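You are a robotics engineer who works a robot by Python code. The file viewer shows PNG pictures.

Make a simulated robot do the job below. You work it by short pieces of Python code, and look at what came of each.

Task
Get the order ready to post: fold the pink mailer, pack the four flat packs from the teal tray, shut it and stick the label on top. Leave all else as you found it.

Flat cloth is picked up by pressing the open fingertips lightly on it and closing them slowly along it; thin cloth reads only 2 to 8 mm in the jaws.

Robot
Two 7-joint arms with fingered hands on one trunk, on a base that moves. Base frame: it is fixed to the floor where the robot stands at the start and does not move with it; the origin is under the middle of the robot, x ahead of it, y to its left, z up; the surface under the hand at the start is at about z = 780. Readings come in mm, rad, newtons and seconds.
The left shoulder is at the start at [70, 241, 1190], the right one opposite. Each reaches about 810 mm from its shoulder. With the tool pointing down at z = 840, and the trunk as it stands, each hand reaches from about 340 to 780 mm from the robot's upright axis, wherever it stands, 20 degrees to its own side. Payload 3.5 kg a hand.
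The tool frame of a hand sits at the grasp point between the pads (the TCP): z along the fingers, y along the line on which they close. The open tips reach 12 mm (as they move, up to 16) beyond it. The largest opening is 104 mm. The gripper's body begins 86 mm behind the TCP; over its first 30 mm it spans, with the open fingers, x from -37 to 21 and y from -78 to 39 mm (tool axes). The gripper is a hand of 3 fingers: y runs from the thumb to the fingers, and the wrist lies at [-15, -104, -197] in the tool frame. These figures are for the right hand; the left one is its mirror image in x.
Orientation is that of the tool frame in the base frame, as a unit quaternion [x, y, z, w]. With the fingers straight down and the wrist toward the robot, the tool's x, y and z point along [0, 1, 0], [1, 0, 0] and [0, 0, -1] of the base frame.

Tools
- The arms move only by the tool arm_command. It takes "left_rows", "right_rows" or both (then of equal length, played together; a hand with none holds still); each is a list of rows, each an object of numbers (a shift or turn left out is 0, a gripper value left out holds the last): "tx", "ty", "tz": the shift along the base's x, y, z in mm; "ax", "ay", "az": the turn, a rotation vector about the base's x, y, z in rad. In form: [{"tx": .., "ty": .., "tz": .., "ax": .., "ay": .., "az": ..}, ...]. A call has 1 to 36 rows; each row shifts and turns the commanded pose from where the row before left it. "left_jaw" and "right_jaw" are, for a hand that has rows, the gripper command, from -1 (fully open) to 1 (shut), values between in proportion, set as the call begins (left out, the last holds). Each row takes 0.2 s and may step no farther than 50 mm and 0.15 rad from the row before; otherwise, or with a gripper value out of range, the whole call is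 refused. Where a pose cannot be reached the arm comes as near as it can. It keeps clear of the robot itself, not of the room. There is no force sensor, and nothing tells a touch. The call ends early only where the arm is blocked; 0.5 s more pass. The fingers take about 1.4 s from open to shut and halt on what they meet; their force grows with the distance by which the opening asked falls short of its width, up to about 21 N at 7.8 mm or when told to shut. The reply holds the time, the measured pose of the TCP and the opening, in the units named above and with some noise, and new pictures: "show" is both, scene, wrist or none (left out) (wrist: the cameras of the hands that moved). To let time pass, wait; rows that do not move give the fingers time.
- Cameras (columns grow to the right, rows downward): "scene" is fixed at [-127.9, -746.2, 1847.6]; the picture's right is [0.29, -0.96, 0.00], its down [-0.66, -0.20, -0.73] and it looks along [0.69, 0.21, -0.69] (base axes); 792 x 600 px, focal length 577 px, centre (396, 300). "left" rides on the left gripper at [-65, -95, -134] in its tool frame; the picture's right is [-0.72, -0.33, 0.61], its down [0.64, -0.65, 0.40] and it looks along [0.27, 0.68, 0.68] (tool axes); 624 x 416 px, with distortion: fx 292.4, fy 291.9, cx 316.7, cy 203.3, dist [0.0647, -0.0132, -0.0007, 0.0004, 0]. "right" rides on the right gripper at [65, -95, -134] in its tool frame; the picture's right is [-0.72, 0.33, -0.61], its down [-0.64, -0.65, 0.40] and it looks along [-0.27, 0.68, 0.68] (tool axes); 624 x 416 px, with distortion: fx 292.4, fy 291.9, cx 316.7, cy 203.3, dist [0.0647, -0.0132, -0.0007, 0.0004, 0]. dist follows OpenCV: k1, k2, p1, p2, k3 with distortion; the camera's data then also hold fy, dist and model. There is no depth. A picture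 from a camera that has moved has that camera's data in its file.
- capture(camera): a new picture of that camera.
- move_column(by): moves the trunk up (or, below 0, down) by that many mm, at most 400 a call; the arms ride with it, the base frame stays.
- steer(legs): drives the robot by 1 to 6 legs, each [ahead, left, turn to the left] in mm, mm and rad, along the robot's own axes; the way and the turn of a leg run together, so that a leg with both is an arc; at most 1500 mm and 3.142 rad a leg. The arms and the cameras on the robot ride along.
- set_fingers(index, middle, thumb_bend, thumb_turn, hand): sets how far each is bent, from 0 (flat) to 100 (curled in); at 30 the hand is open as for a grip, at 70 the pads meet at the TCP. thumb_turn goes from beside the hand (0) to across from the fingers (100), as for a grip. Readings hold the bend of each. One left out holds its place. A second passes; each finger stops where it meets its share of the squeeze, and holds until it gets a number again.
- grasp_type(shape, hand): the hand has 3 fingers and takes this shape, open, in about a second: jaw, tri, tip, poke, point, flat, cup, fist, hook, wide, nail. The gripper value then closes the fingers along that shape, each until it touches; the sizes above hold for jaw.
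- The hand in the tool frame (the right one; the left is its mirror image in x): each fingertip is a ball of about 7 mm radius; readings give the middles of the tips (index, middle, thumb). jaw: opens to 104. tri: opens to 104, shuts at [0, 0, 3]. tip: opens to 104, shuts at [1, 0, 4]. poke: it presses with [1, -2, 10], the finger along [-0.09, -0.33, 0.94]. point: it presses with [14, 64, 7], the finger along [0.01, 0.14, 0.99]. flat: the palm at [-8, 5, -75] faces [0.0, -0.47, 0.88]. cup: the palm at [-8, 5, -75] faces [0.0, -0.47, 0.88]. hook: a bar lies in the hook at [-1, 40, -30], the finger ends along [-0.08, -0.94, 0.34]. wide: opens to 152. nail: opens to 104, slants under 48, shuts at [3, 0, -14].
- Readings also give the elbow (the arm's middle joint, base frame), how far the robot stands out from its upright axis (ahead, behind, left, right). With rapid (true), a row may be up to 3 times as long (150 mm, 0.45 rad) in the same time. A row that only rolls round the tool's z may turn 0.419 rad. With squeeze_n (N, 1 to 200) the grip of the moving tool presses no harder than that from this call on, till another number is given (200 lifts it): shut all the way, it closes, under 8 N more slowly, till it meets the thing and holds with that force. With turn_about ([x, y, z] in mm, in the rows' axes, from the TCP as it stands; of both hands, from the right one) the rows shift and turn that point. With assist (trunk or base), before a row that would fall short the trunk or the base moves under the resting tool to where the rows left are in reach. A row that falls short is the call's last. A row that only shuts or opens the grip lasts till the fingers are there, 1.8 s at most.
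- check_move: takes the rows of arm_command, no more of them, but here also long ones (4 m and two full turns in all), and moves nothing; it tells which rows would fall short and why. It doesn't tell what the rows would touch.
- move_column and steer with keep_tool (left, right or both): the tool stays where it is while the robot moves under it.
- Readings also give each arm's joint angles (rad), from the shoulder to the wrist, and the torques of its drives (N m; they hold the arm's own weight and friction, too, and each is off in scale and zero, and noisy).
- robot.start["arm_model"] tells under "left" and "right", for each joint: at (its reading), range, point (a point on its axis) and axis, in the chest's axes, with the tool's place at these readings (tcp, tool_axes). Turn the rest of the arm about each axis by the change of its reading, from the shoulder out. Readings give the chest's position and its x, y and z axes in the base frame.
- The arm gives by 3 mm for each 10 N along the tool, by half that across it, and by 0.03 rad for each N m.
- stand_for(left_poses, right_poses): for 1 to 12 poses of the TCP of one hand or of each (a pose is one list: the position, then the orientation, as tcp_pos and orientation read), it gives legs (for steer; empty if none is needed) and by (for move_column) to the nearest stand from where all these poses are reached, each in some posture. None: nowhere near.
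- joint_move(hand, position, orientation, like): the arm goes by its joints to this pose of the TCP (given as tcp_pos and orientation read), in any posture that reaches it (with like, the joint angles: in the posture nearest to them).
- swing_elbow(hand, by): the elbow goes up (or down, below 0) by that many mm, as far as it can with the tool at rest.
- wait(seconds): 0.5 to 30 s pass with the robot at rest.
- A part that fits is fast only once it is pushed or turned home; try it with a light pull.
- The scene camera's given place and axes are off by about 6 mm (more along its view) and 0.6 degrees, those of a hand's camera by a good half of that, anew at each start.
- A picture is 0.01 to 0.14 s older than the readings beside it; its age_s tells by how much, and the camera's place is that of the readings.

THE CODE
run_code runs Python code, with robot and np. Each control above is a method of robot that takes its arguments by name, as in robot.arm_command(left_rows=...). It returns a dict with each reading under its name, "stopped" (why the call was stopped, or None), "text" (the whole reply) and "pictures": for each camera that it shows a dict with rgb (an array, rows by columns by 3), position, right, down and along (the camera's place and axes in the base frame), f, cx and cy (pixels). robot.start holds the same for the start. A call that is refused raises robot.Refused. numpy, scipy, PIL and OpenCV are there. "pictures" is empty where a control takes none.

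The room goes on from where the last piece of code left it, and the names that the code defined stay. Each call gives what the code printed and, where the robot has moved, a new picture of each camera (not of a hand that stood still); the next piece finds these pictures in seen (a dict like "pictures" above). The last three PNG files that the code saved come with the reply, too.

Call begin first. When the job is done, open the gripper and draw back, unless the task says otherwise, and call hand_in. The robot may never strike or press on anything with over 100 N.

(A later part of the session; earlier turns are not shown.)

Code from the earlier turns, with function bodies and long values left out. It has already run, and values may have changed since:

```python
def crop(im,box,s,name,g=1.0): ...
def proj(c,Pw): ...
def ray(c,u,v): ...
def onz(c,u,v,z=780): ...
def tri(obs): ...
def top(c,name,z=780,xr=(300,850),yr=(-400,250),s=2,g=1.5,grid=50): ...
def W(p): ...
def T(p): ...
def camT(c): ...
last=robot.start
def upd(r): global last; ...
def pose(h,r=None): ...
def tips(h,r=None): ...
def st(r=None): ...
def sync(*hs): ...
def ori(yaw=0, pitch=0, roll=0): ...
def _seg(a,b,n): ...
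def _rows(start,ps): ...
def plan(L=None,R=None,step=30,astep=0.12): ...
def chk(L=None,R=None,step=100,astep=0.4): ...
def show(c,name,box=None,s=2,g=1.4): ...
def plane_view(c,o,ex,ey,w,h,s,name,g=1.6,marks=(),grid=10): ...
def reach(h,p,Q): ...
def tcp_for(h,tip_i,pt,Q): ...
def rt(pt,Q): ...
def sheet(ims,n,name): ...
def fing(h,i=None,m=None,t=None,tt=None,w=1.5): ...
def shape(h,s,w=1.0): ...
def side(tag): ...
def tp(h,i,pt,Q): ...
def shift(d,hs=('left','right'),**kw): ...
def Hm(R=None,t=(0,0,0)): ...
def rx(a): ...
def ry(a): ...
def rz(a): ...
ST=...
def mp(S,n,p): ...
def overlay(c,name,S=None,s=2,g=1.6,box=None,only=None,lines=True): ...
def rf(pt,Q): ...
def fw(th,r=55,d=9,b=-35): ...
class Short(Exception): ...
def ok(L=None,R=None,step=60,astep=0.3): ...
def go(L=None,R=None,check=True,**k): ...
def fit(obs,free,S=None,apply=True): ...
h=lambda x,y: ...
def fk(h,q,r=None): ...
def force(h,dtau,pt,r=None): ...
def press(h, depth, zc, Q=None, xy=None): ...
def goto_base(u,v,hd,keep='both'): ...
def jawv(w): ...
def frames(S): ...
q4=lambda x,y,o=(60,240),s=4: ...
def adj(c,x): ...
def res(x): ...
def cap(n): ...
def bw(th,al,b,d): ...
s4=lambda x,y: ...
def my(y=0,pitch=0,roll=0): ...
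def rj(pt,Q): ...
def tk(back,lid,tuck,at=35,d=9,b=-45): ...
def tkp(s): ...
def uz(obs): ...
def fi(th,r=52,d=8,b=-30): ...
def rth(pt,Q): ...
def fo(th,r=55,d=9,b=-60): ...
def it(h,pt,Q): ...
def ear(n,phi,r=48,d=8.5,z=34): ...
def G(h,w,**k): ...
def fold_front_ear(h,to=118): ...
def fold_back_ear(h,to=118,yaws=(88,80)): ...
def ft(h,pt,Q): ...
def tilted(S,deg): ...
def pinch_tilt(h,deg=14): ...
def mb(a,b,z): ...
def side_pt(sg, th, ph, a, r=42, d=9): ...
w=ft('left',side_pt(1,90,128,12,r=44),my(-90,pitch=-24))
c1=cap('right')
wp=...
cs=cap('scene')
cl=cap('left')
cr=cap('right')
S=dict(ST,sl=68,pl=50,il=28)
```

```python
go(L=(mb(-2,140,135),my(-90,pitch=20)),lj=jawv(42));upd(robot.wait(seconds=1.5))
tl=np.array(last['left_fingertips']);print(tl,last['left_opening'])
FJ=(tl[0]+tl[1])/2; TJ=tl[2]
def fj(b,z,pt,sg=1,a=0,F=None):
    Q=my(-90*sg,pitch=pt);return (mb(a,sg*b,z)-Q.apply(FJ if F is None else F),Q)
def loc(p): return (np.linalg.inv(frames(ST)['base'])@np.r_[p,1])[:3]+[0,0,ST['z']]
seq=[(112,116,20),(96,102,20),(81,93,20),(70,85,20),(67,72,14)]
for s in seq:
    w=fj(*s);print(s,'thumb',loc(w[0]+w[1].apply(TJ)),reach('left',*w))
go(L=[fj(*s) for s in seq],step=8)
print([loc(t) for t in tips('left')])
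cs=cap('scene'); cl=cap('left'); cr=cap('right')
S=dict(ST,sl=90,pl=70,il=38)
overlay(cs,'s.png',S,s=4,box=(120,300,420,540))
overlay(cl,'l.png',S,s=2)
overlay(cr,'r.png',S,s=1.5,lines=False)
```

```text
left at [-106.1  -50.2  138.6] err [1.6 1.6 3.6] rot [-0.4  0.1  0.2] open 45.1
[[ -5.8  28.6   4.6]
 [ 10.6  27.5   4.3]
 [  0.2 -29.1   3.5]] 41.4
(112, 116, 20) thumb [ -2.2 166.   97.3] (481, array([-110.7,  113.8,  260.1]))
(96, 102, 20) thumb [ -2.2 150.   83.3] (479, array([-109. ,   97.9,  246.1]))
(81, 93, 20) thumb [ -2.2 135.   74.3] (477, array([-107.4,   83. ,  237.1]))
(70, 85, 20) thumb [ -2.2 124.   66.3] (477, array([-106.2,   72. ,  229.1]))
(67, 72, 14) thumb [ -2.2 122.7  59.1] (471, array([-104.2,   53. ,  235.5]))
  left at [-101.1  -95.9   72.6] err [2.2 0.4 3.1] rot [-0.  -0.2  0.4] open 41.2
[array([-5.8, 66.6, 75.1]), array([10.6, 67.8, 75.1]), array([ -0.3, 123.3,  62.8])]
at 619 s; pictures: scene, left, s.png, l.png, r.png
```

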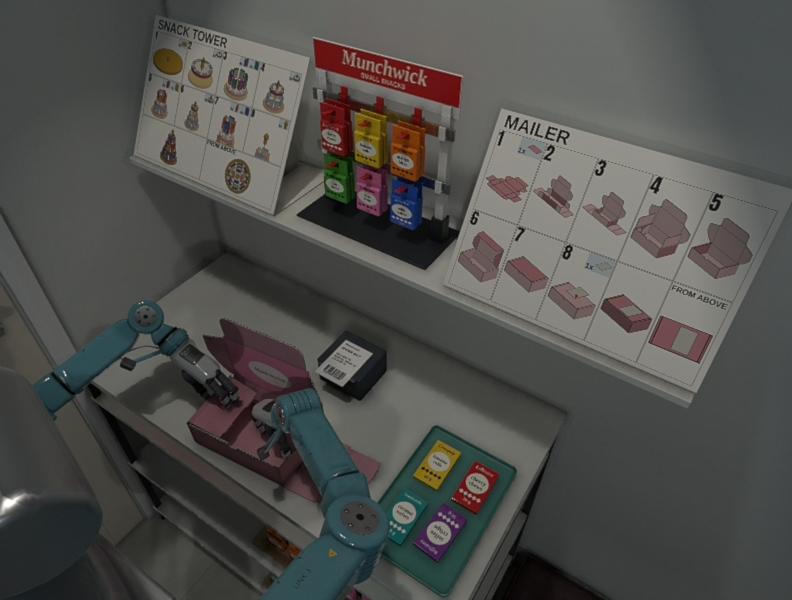

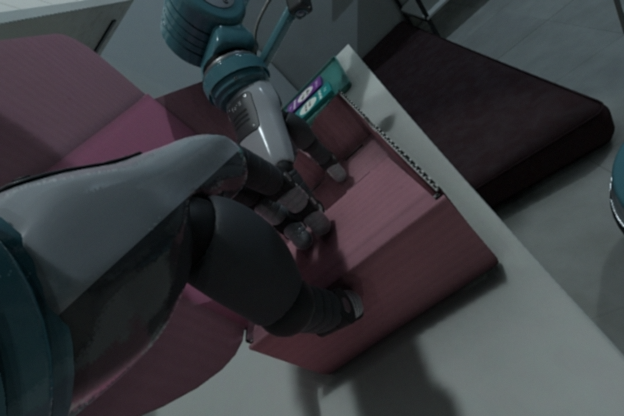

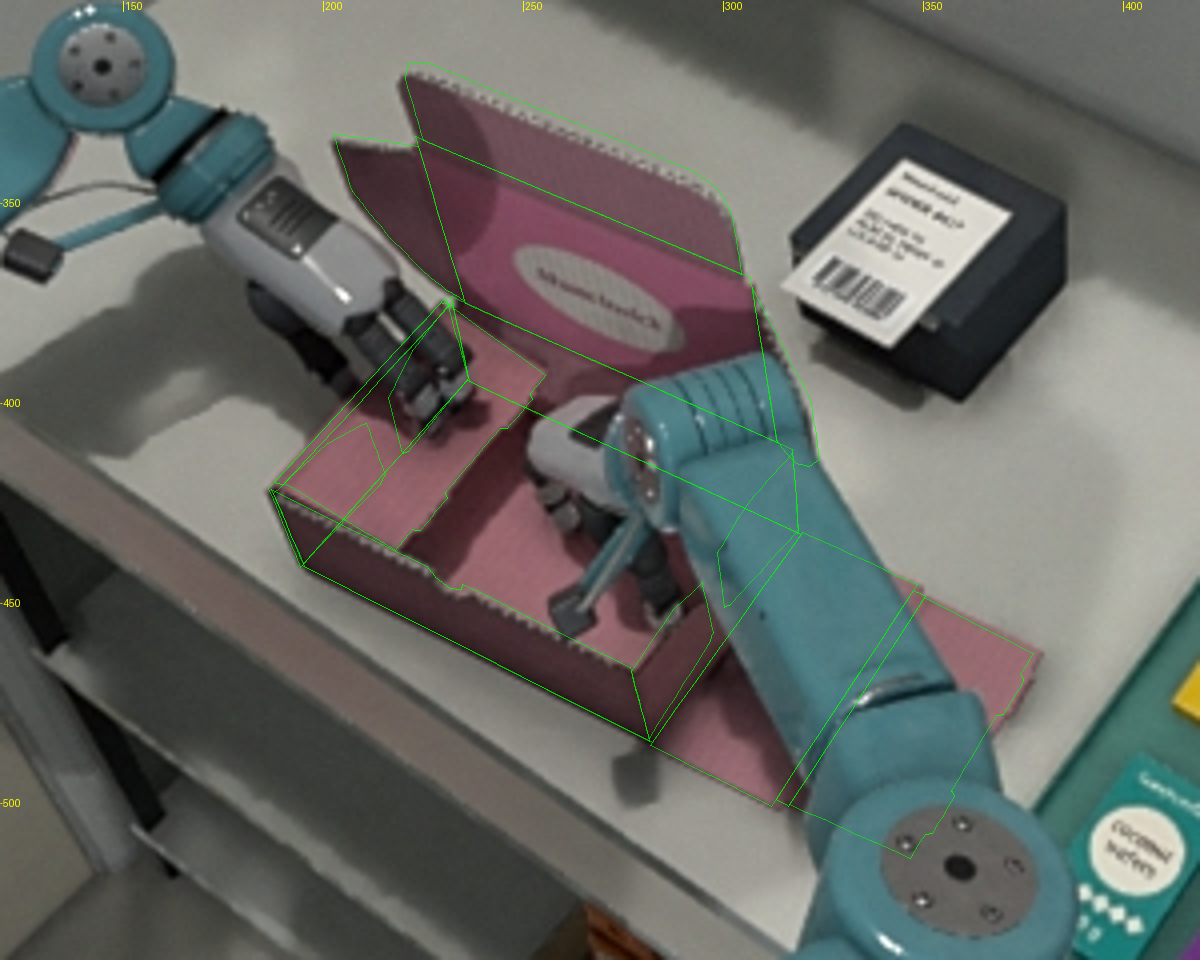

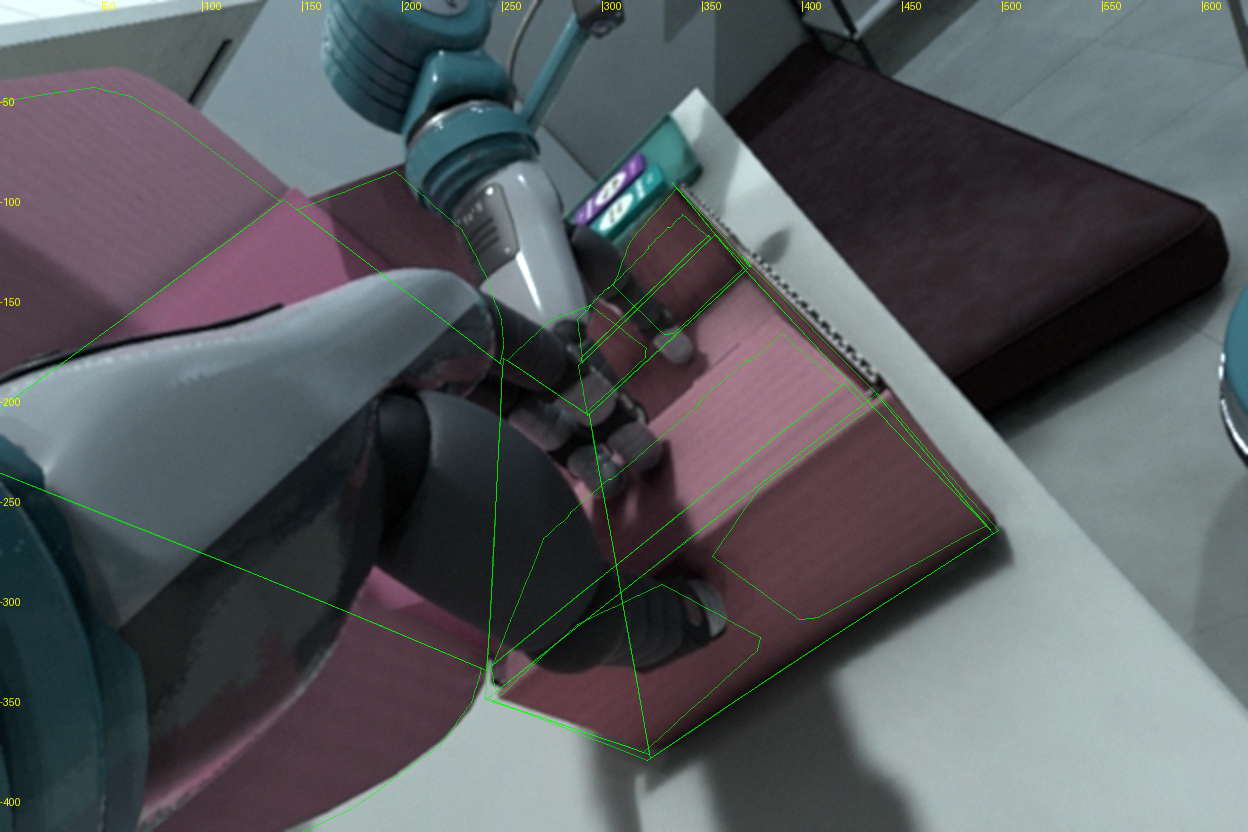

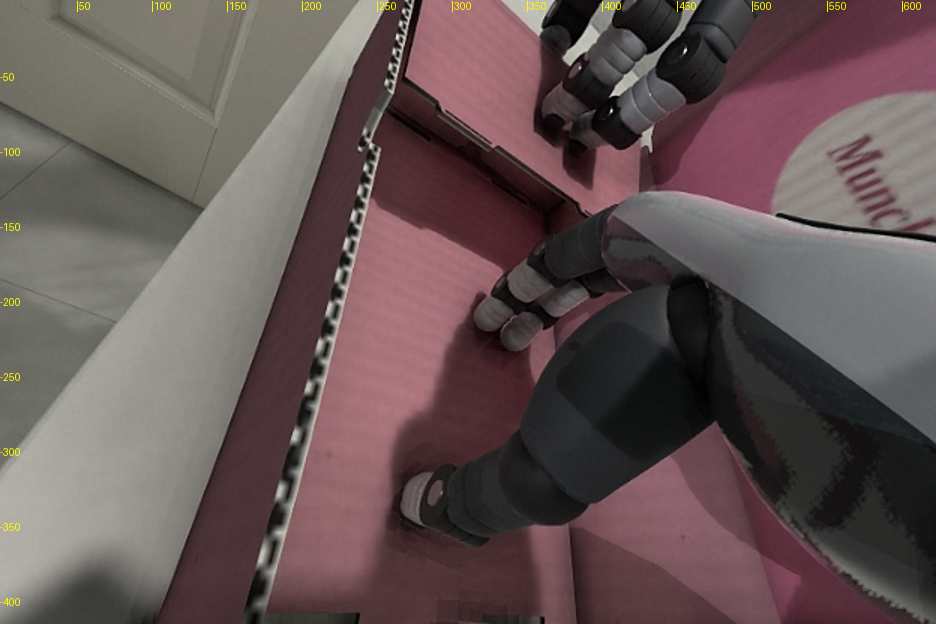

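```python
seq=[(65,57,7),(65,44,2),(65,36,0)]
go(L=[fj(*s) for s in seq],step=6)
print([loc(t) for t in tips('left')],last['left_bend'])
c0=cap('right')
go(L=(mb(-2,99.5,38),my(-90)),lj=jawv(30),step=2);upd(robot.wait(seconds=0.6))
print([loc(t) for t in tips('left')],last['left_bend'],last['left_opening'])
go(L=(mb(-2,104,37),my(-90)),lj=jawv(20),step=2);upd(robot.wait(seconds=0.6))
print([loc(t) for t in tips('left')],last['left_bend'],last['left_opening'])
cs=cap('scene'); cl=cap('left'); cr=cap('right')
S=dict(ST,sl=90,pl=90,il=75)
overlay(cs,'s.png',S,s=4,box=(120,300,420,540))
overlay(cl,'l.png',S,s=2,lines=False)
overlay(cr,'r.png',S,s=4,g=2,lines=False,box=(220,0,500,200))
```

```text
left at [-102.5  -98.9   40.6] err [ 0.6 -0.3  0.2] rot [-0.1 -0.1  0.1] open 41.3
[array([-7.6, 64. , 36. ]), array([ 8.6, 64.6, 37.1]), array([ -1.3, 121.7,  37.8])] [54.0, 54.0, 55.0, 100.0]
  left at [-100.8  -92.8   41.5] err [ 2.5 -0.7  3.5] rot [-0.1 -0.2  0.3] open 26.8
[array([-5.7, 75.6, 36.8]), array([10.5, 75.2, 36.1]), array([ -0.4, 120.9,  37.4])] [58.0, 58.0, 59.0, 100.0] 30.7
  left at [-102.1  -88.7   40.3] err [ 1.8 -1.1  3.3] rot [-0.1 -0.1  0.2] open 22.1
[array([-6.3, 86.2, 35.6]), array([11.2, 85.6, 37.1]), array([ -0.2, 119. ,  38.5])] [63.0, 63.0, 62.0, 100.0] 21.1
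at 625 s; pictures: scene, left, s.png, l.png, r.png
```

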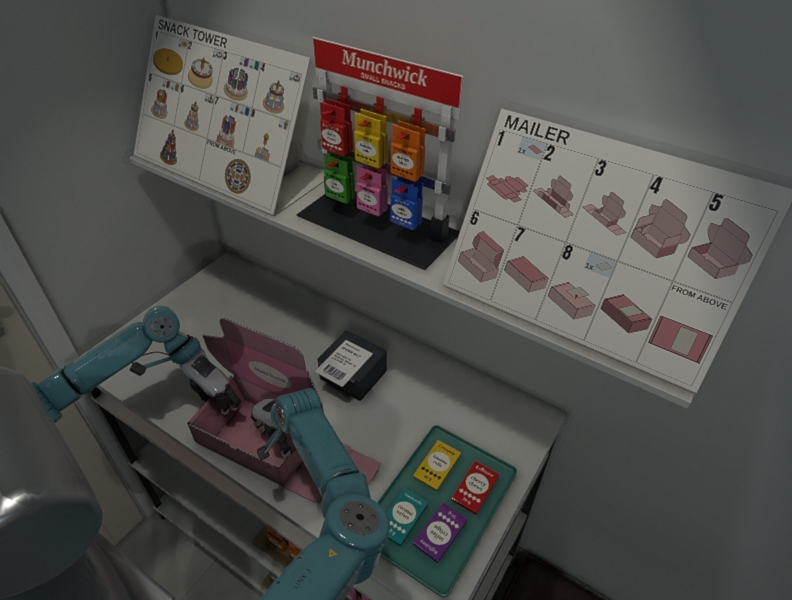

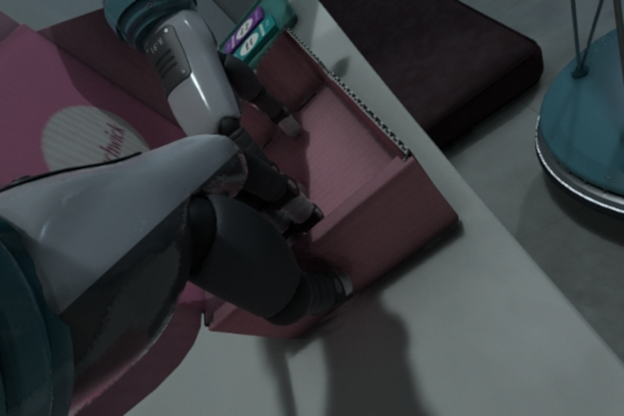

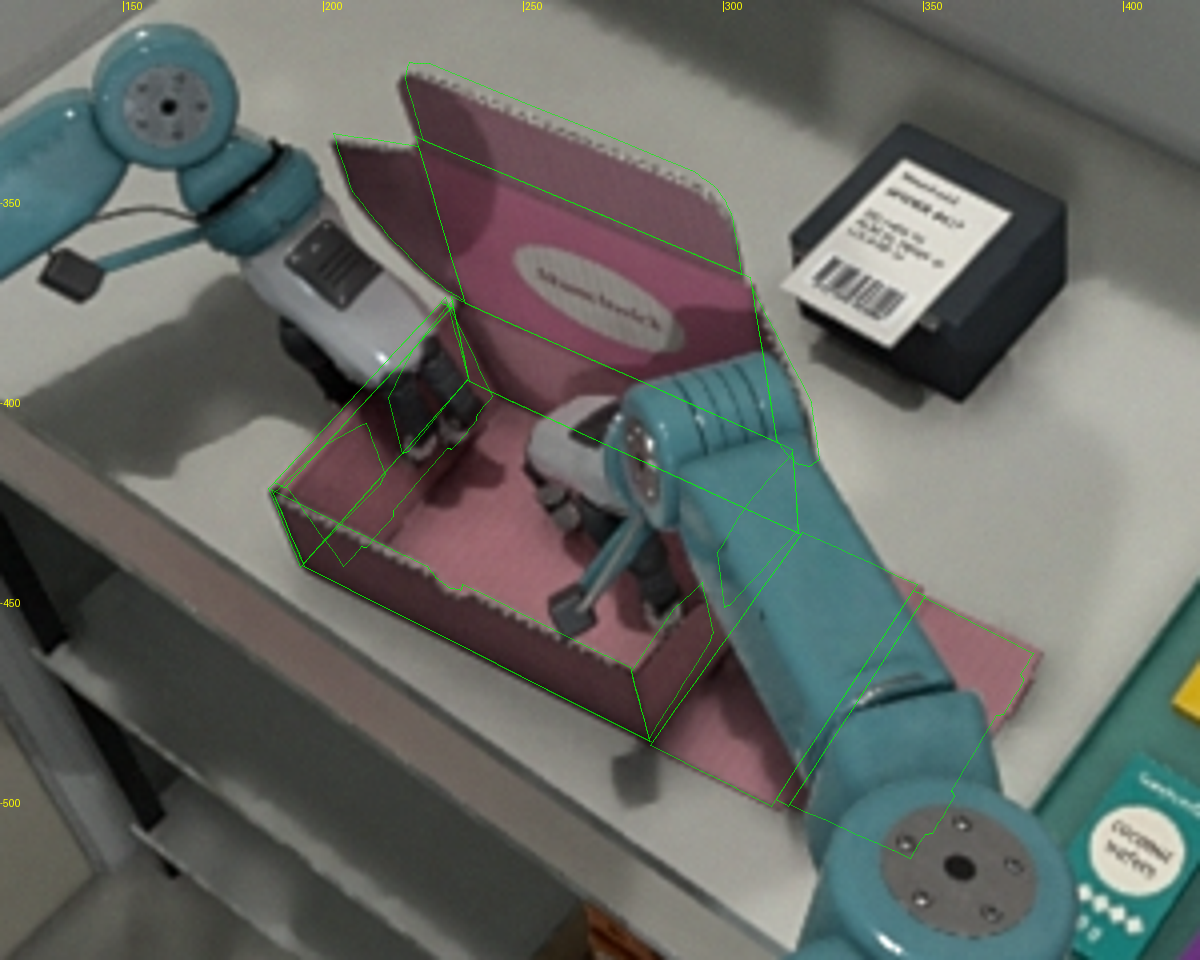

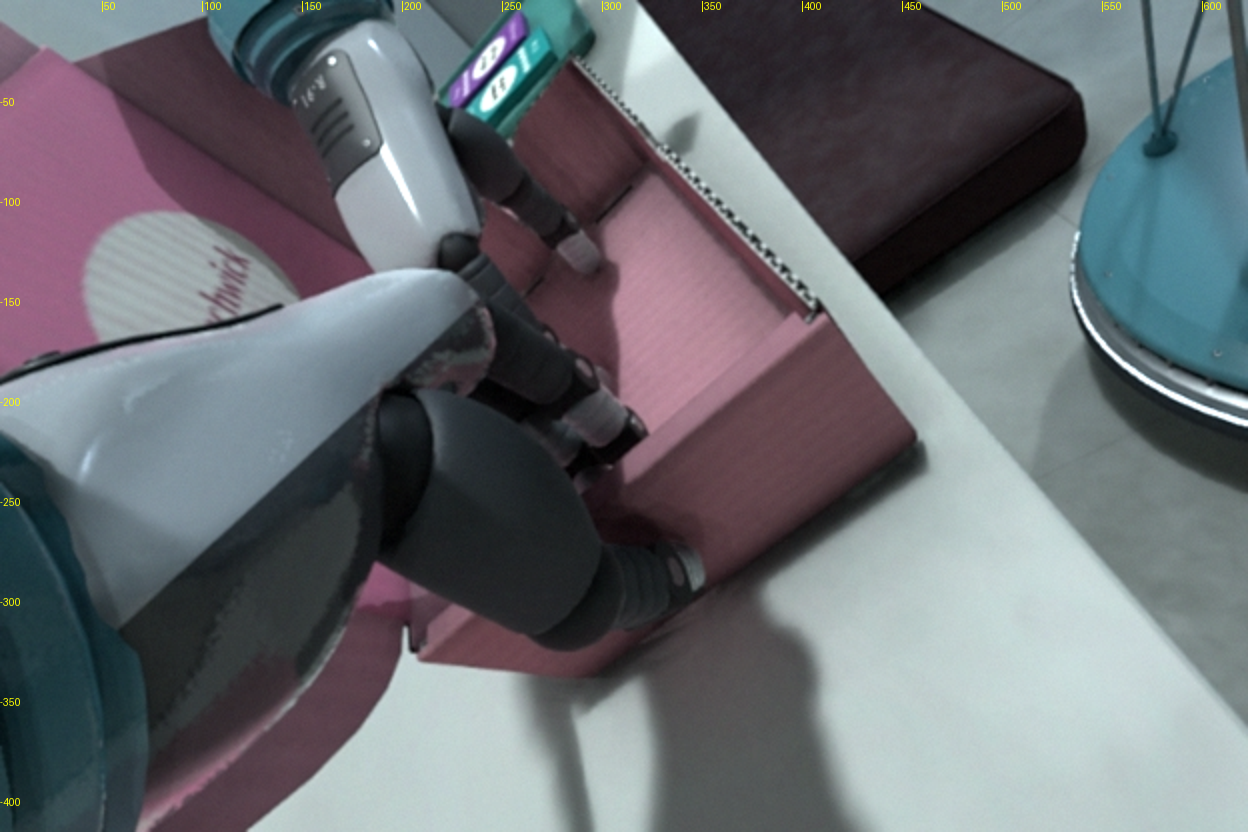

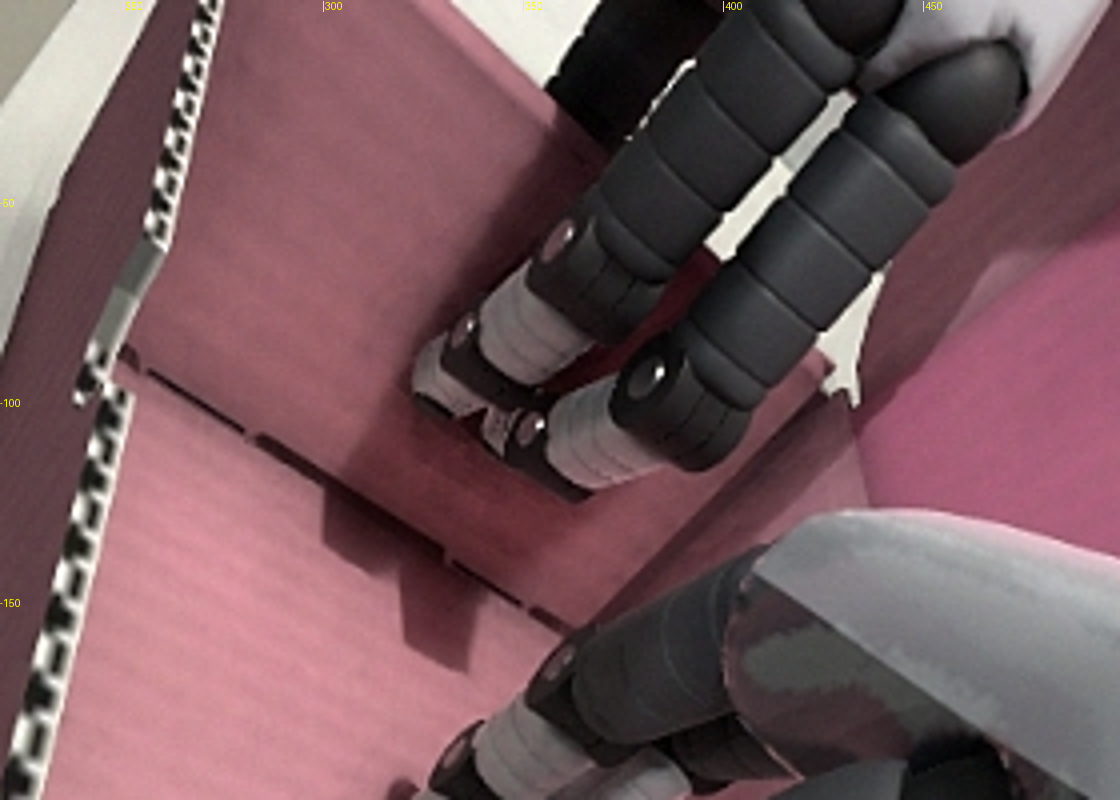

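```python
go(L=(mb(-2,108,36),my(-90)),lj=jawv(12),step=2);upd(robot.wait(seconds=0.8))
print([loc(t) for t in tips('left')],last['left_bend'],last['left_opening'])
c0=cap('right')
go(L=(mb(-2,110.5,36),my(-90)),lj=1,step=2);upd(robot.wait(seconds=1.5))
print([loc(t) for t in tips('left')],last['left_bend'],last['left_opening'])
cs=cap('scene'); cl=cap('left'); cr=cap('right')
S=dict(ST,sl=90,pl=90,il=90)
overlay(cs,'s.png',S,s=4,box=(120,300,420,540))
overlay(c0,'r0.png',S,s=4,g=2,lines=False,box=(220,0,500,200))
overlay(cr,'r.png',S,s=4,g=2,lines=False,box=(220,0,500,200))
```

```text
left at [-103.1  -87.7   40.6] err [ 1.2 -4.1  4.6] rot [-0.3 -0.2  0.1] open 17.9
[array([-8.5, 88.1, 36.8]), array([10.4, 87.3, 37.8]), array([ -1.2, 117.9,  38.8])] [63.0, 63.0, 64.0, 100.0] 18.1
  left at [-101.4  -86.6   39.6] err [ 3.1 -5.5  3.6] rot [-0.6 -0.4  0.2] open 17.6
[array([-6.7, 89. , 35.9]), array([11.1, 88.5, 37.9]), array([ -0.4, 118.8,  37.5])] [63.0, 63.0, 64.0, 100.0] 17.7
at 629 s; pictures: scene, left, s.png, r0.png, r.png
```

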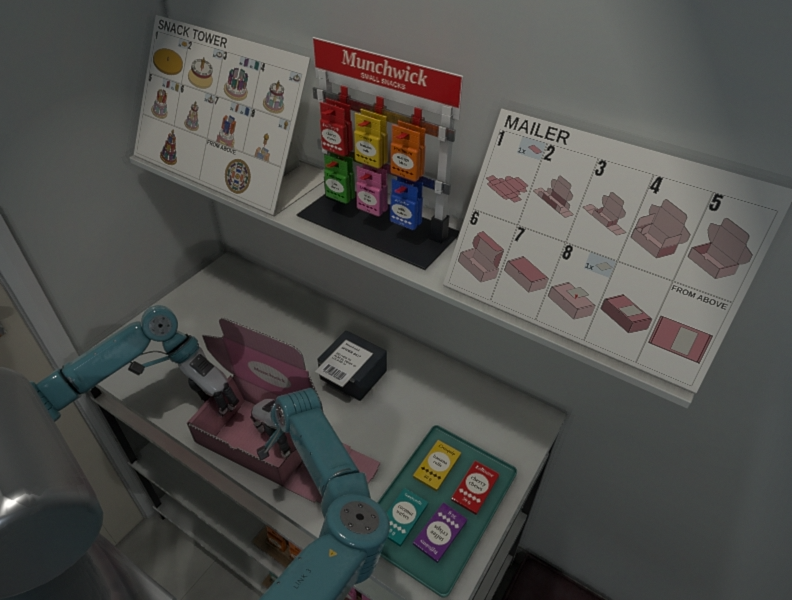

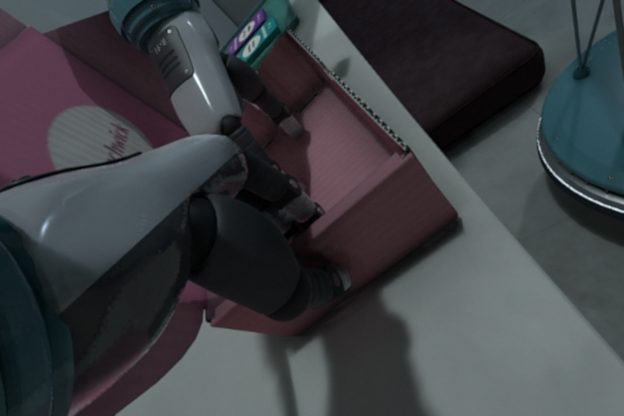

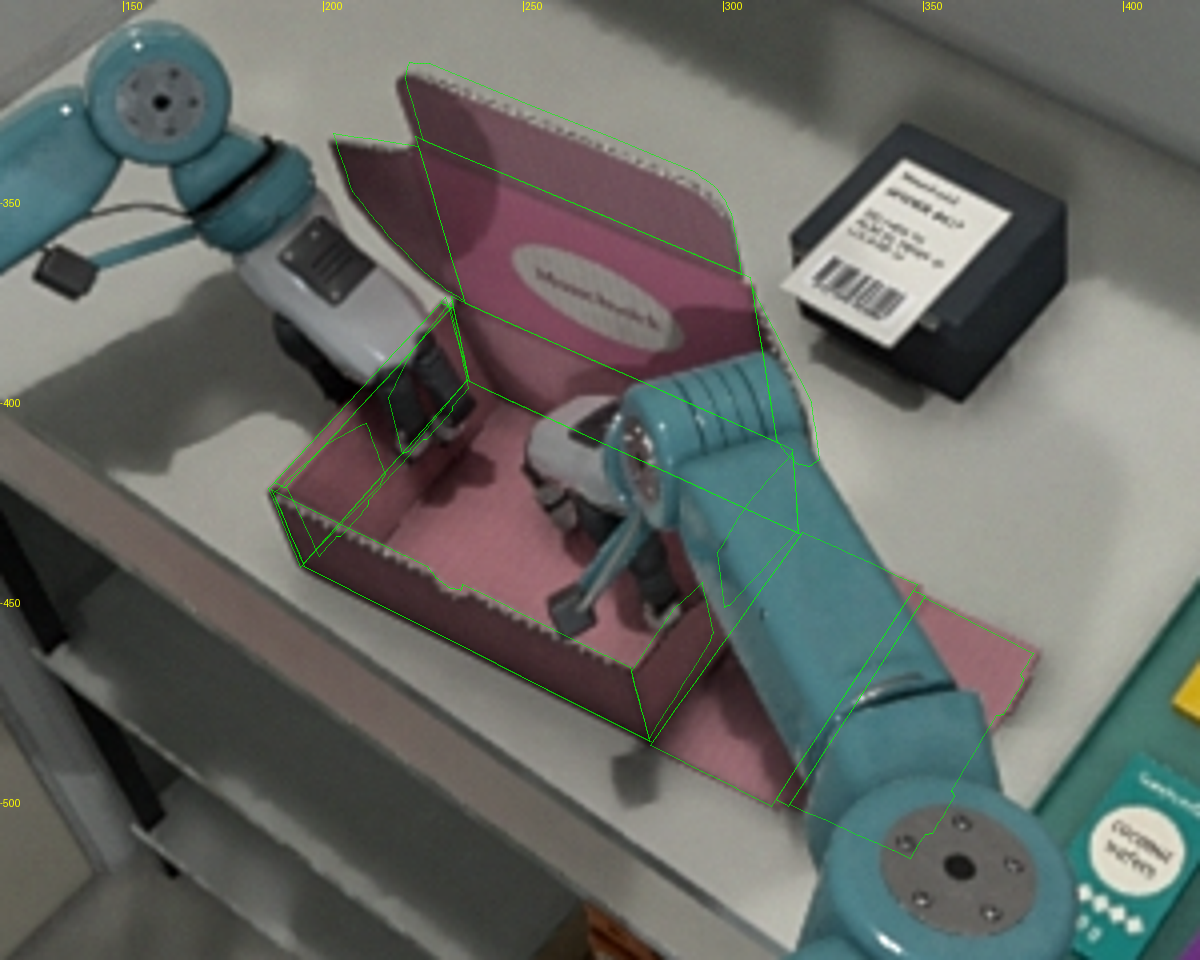

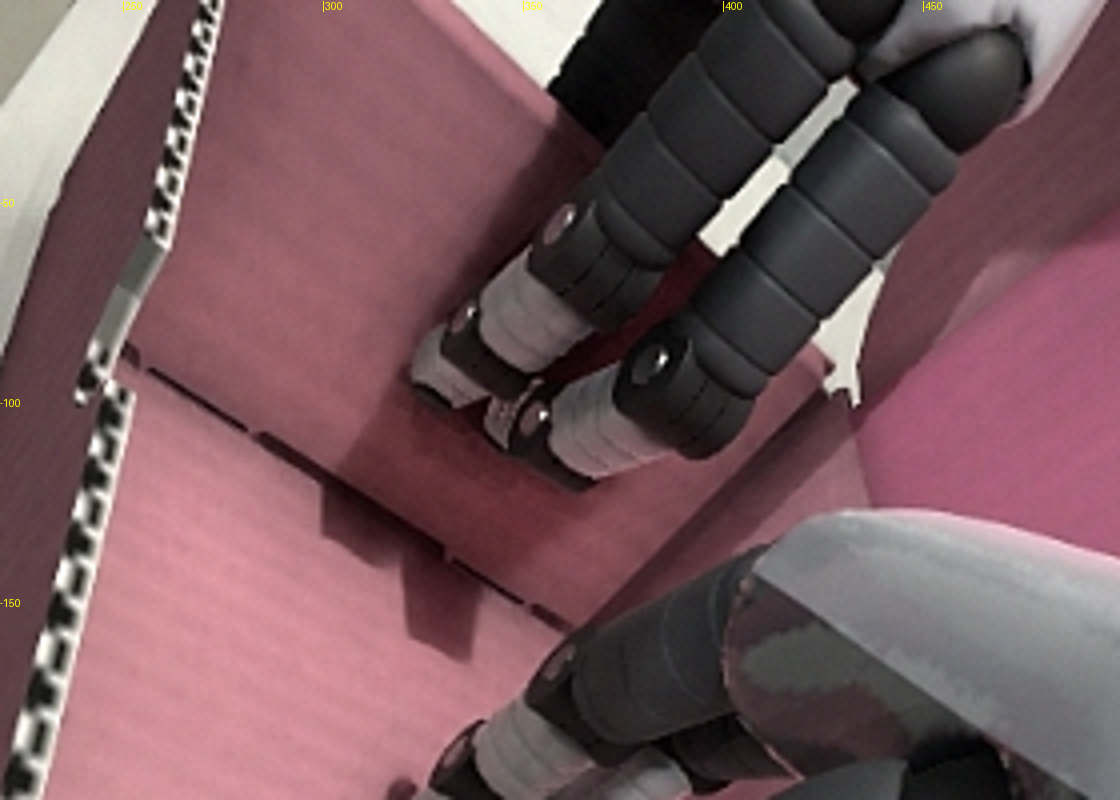

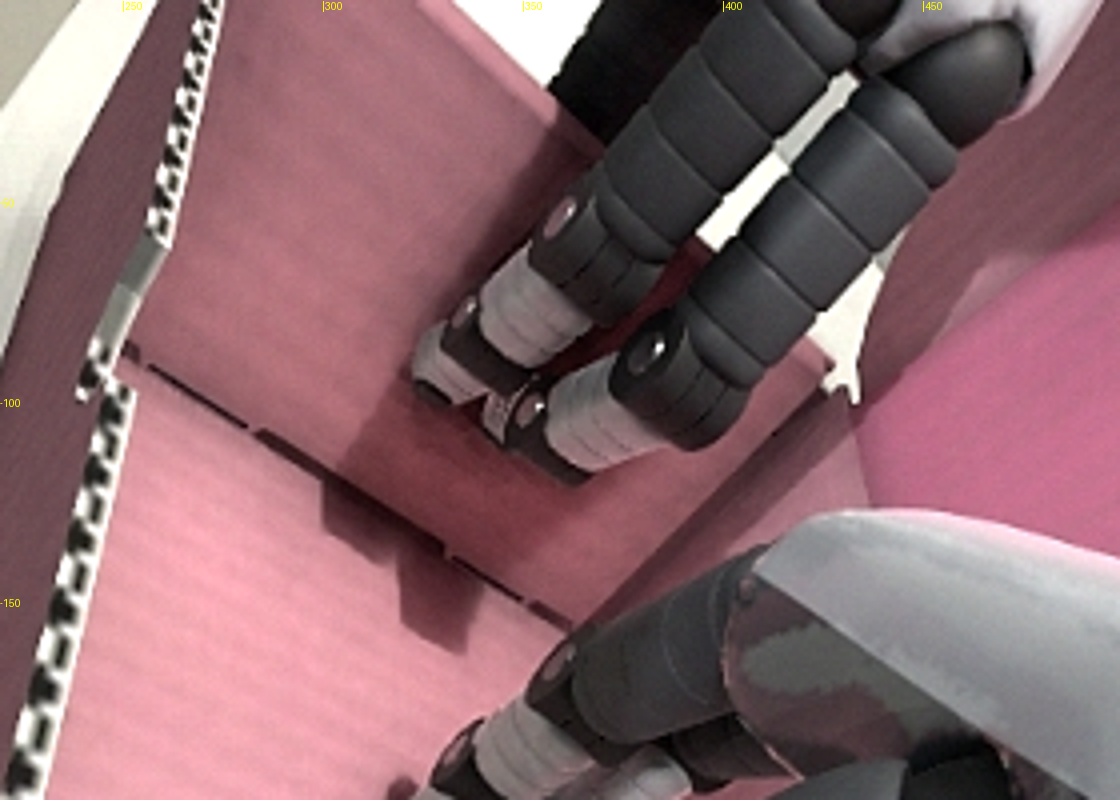

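```python
go(L=(mb(-2,106.5,37),my(-90)),step=2)
print([loc(t) for t in tips('left')],last['left_bend'],last['left_opening'])
cl=cap('left'); cr=cap('right')
overlay(cl,'l.png',S,s=12,g=2,lines=False,box=(360,120,460,200))
overlay(cl,'l2.png',S,s=12,g=2,lines=False,box=(180,280,280,360))
overlay(cr,'r.png',S,s=9,g=2,lines=False,box=(235,70,375,170))
```

```text
left at [-101.4  -87.    40.9] err [ 2.7 -1.8  3.9] rot [-0.3 -0.3  0.2] open 17.2
[array([-7. , 88.5, 37.1]), array([10.9, 89. , 37.6]), array([ -0.7, 118.4,  38.8])] [64.0, 64.0, 64.0, 100.0] 17.2
at 630 s; pictures: scene, l.png, l2.png, r.png
```

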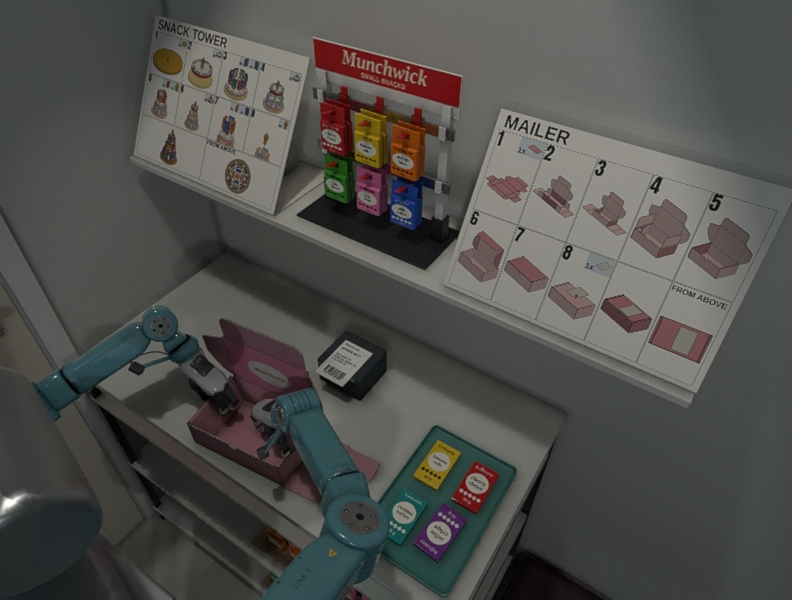

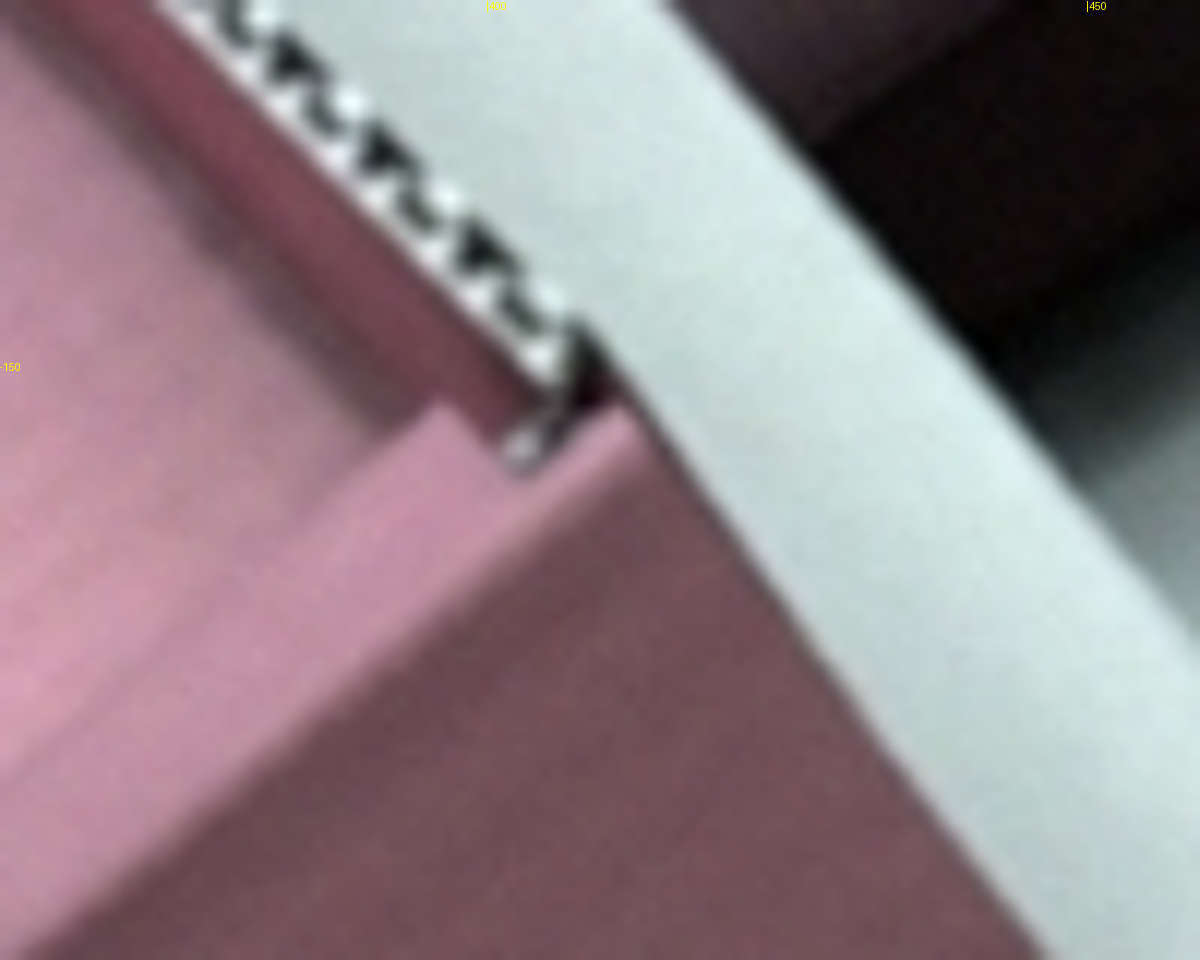

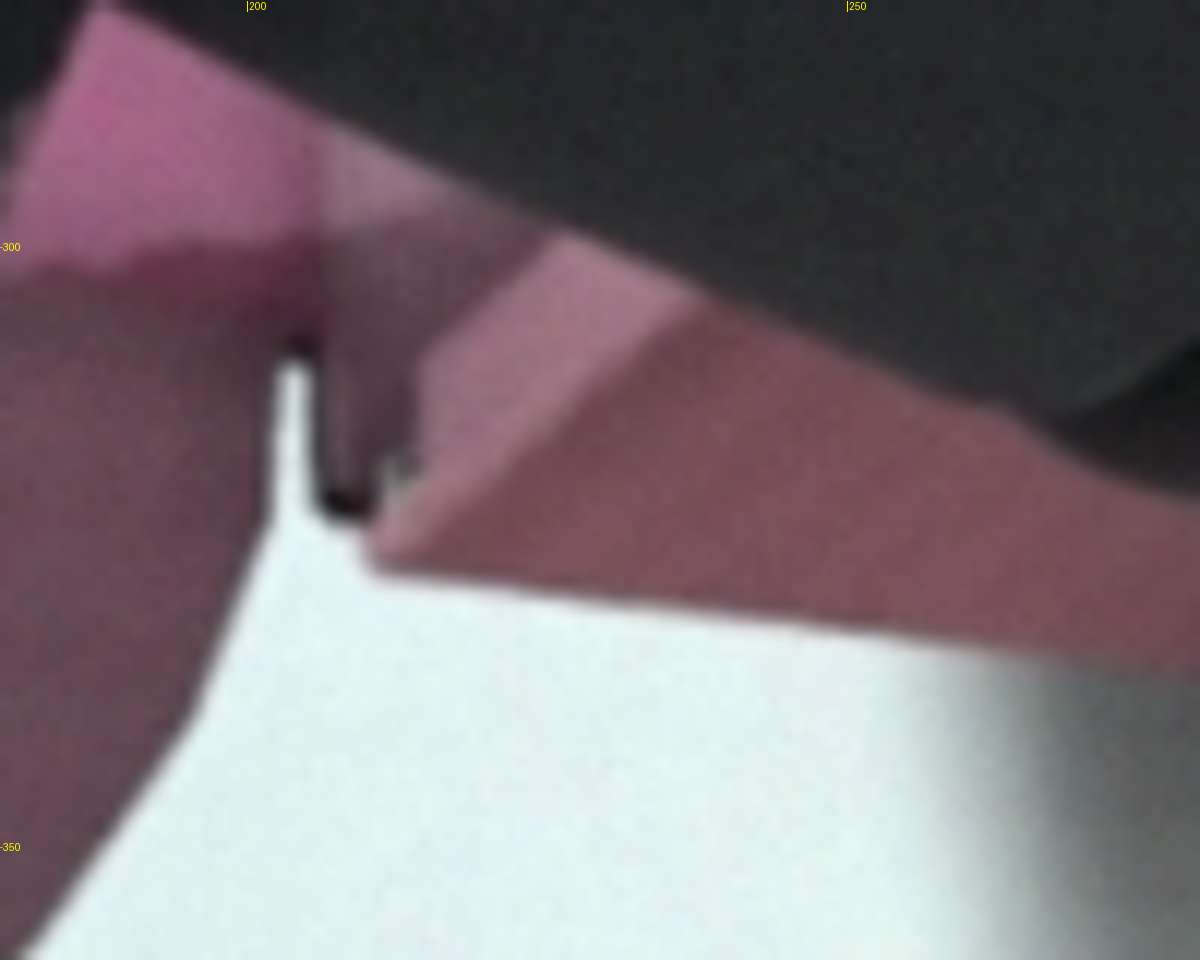

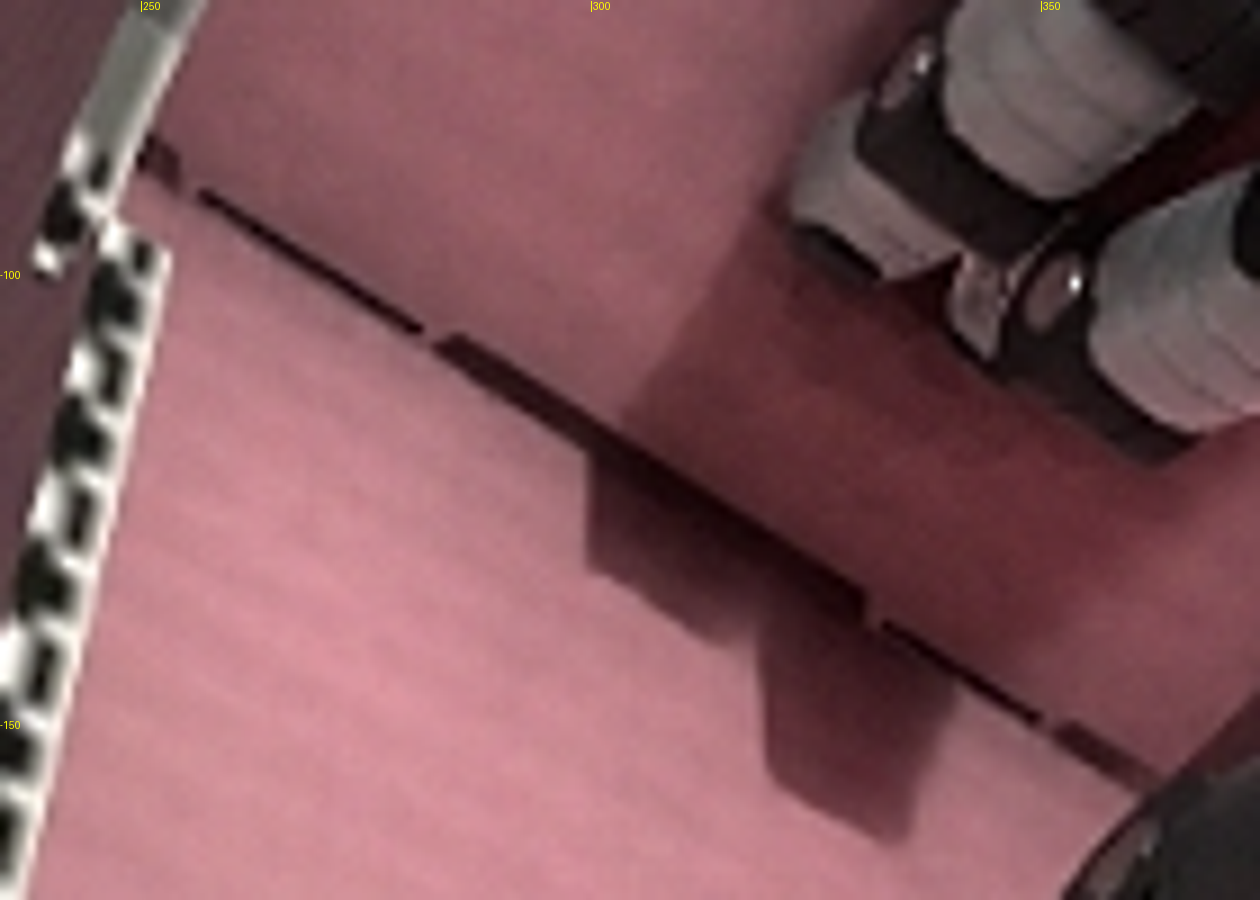

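```python
for px in [(200,193),(420,328),(885,623),(1040,722)]:
    print(loc(onz(cr,q4(*px,(235,70),9),3)))
go(L=(mb(-2,101,37),my(-90)),lj=jawv(32),step=2);upd(robot.wait(seconds=0.6))
print([loc(t) for t in tips('left')],last['left_bend'],last['left_opening'])
go(L=(mb(-2,100,17),my(-90)),step=5)
print([loc(t) for t in tips('left')],last['left_bend'],last['left_opening'])
c0=cap('right')
go(L=(mb(-2,105,17),my(-90)),lj=1,step=2);upd(robot.wait(seconds=1.0))
print([loc(t) for t in tips('left')],last['left_bend'],last['left_opening'])
cs=cap('scene'); cl=cap('left'); cr=cap('right')
overlay(cl,'l.png',S,s=2,lines=False)
overlay(c0,'r0.png',S,s=4,g=2,lines=False,box=(220,0,500,200))
overlay(cr,'r.png',S,s=4,g=2,lines=False,box=(220,0,500,200))
```

```text
Traceback (most recent call last):
  File "code80", line 2, in <module>
    print(loc(onz(cr,q4(*px,(235,70),9),3)))
              ~~~^^^^^^^^^^^^^^^^^^^^^^^^^
  File "code2", line 26, in onz
    o,d=ray(c,u,v);return o+d*(z-o[2])/d[2]
        ~~~^^^^^^^
  File "code2", line 20, in ray
    x,y=cv2.undistortPoints(np.array([[[u,v]]],float),K,np.asarray(c['dist'],float))[0,0]
                            ~~~~~~~~^^^^^^^^^^^^^^^^^
ValueError: setting an array element with a sequence. The requested array has an inhomogeneous shape after 3 dimensions. The detected shape was (1, 1, 2) + inhomogeneous part.
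at 630 s; pictures: none, as the robot has not moved
```

```python
for px in [(200,193),(420,328),(885,623),(1040,722)]:
    print(loc(onz(cr,*q4(*px,(235,70),9),3)))
go(L=(mb(-2,101,37),my(-90)),lj=jawv(32),step=2);upd(robot.wait(seconds=0.6))
print([loc(t) for t in tips('left')],last['left_bend'],last['left_opening'])
go(L=(mb(-2,100,17),my(-90)),step=5)
print([loc(t) for t in tips('left')],last['left_bend'],last['left_opening'])
c0=cap('right')
go(L=(mb(-2,105,17),my(-90)),lj=1,step=2);upd(robot.wait(seconds=1.0))
print([loc(t) for t in tips('left')],last['left_bend'],last['left_opening'])
cs=cap('scene'); cl=cap('left'); cr=cap('right')
overlay(cl,'l.png',S,s=2,lines=False)
overlay(c0,'r0.png',S,s=4,g=2,lines=False,box=(220,0,500,200))
overlay(cr,'r.png',S,s=4,g=2,lines=False,box=(220,0,500,200))
```

```text
[-46.6  91.    3. ]
[-24.8  91.5   3. ]
[29.7 91.   3. ]
[50.9 90.5  3. ]
  left at [-102.3  -89.8   40.6] err [1.2 0.8 3.6] rot [-0.1 -0.   0.2] open 33.8
[array([-6.6, 79. , 36.2]), array([11.4, 77.5, 37.4]), array([ -0.4, 126.2,  37.6])] [58.0, 57.0, 57.0, 100.0] 34.8
  left at [-101.6  -90.4   18.9] err [1.8 1.1 1.9] rot [-0.1 -0.   0.2] open 33.0
[array([-6.3, 78.1, 14.4]), array([11.2, 77.3, 16.4]), array([ -0. , 125.3,  15.8])] [58.0, 58.0, 57.0, 100.0] 33.0
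  left at [-101.7  -87.4   20.5] err [ 2.2 -0.7  3.5] rot [ 0.  -0.1  0.2] open 27.2
[array([-5.5, 88.6, 15.1]), array([10.7, 87.6, 15.5]), array([  0.1, 120.5,  16.9])] [62.0, 61.0, 63.0, 100.0] 23.1
at 637 s; pictures: scene, left, l.png, r0.png, r.png
```

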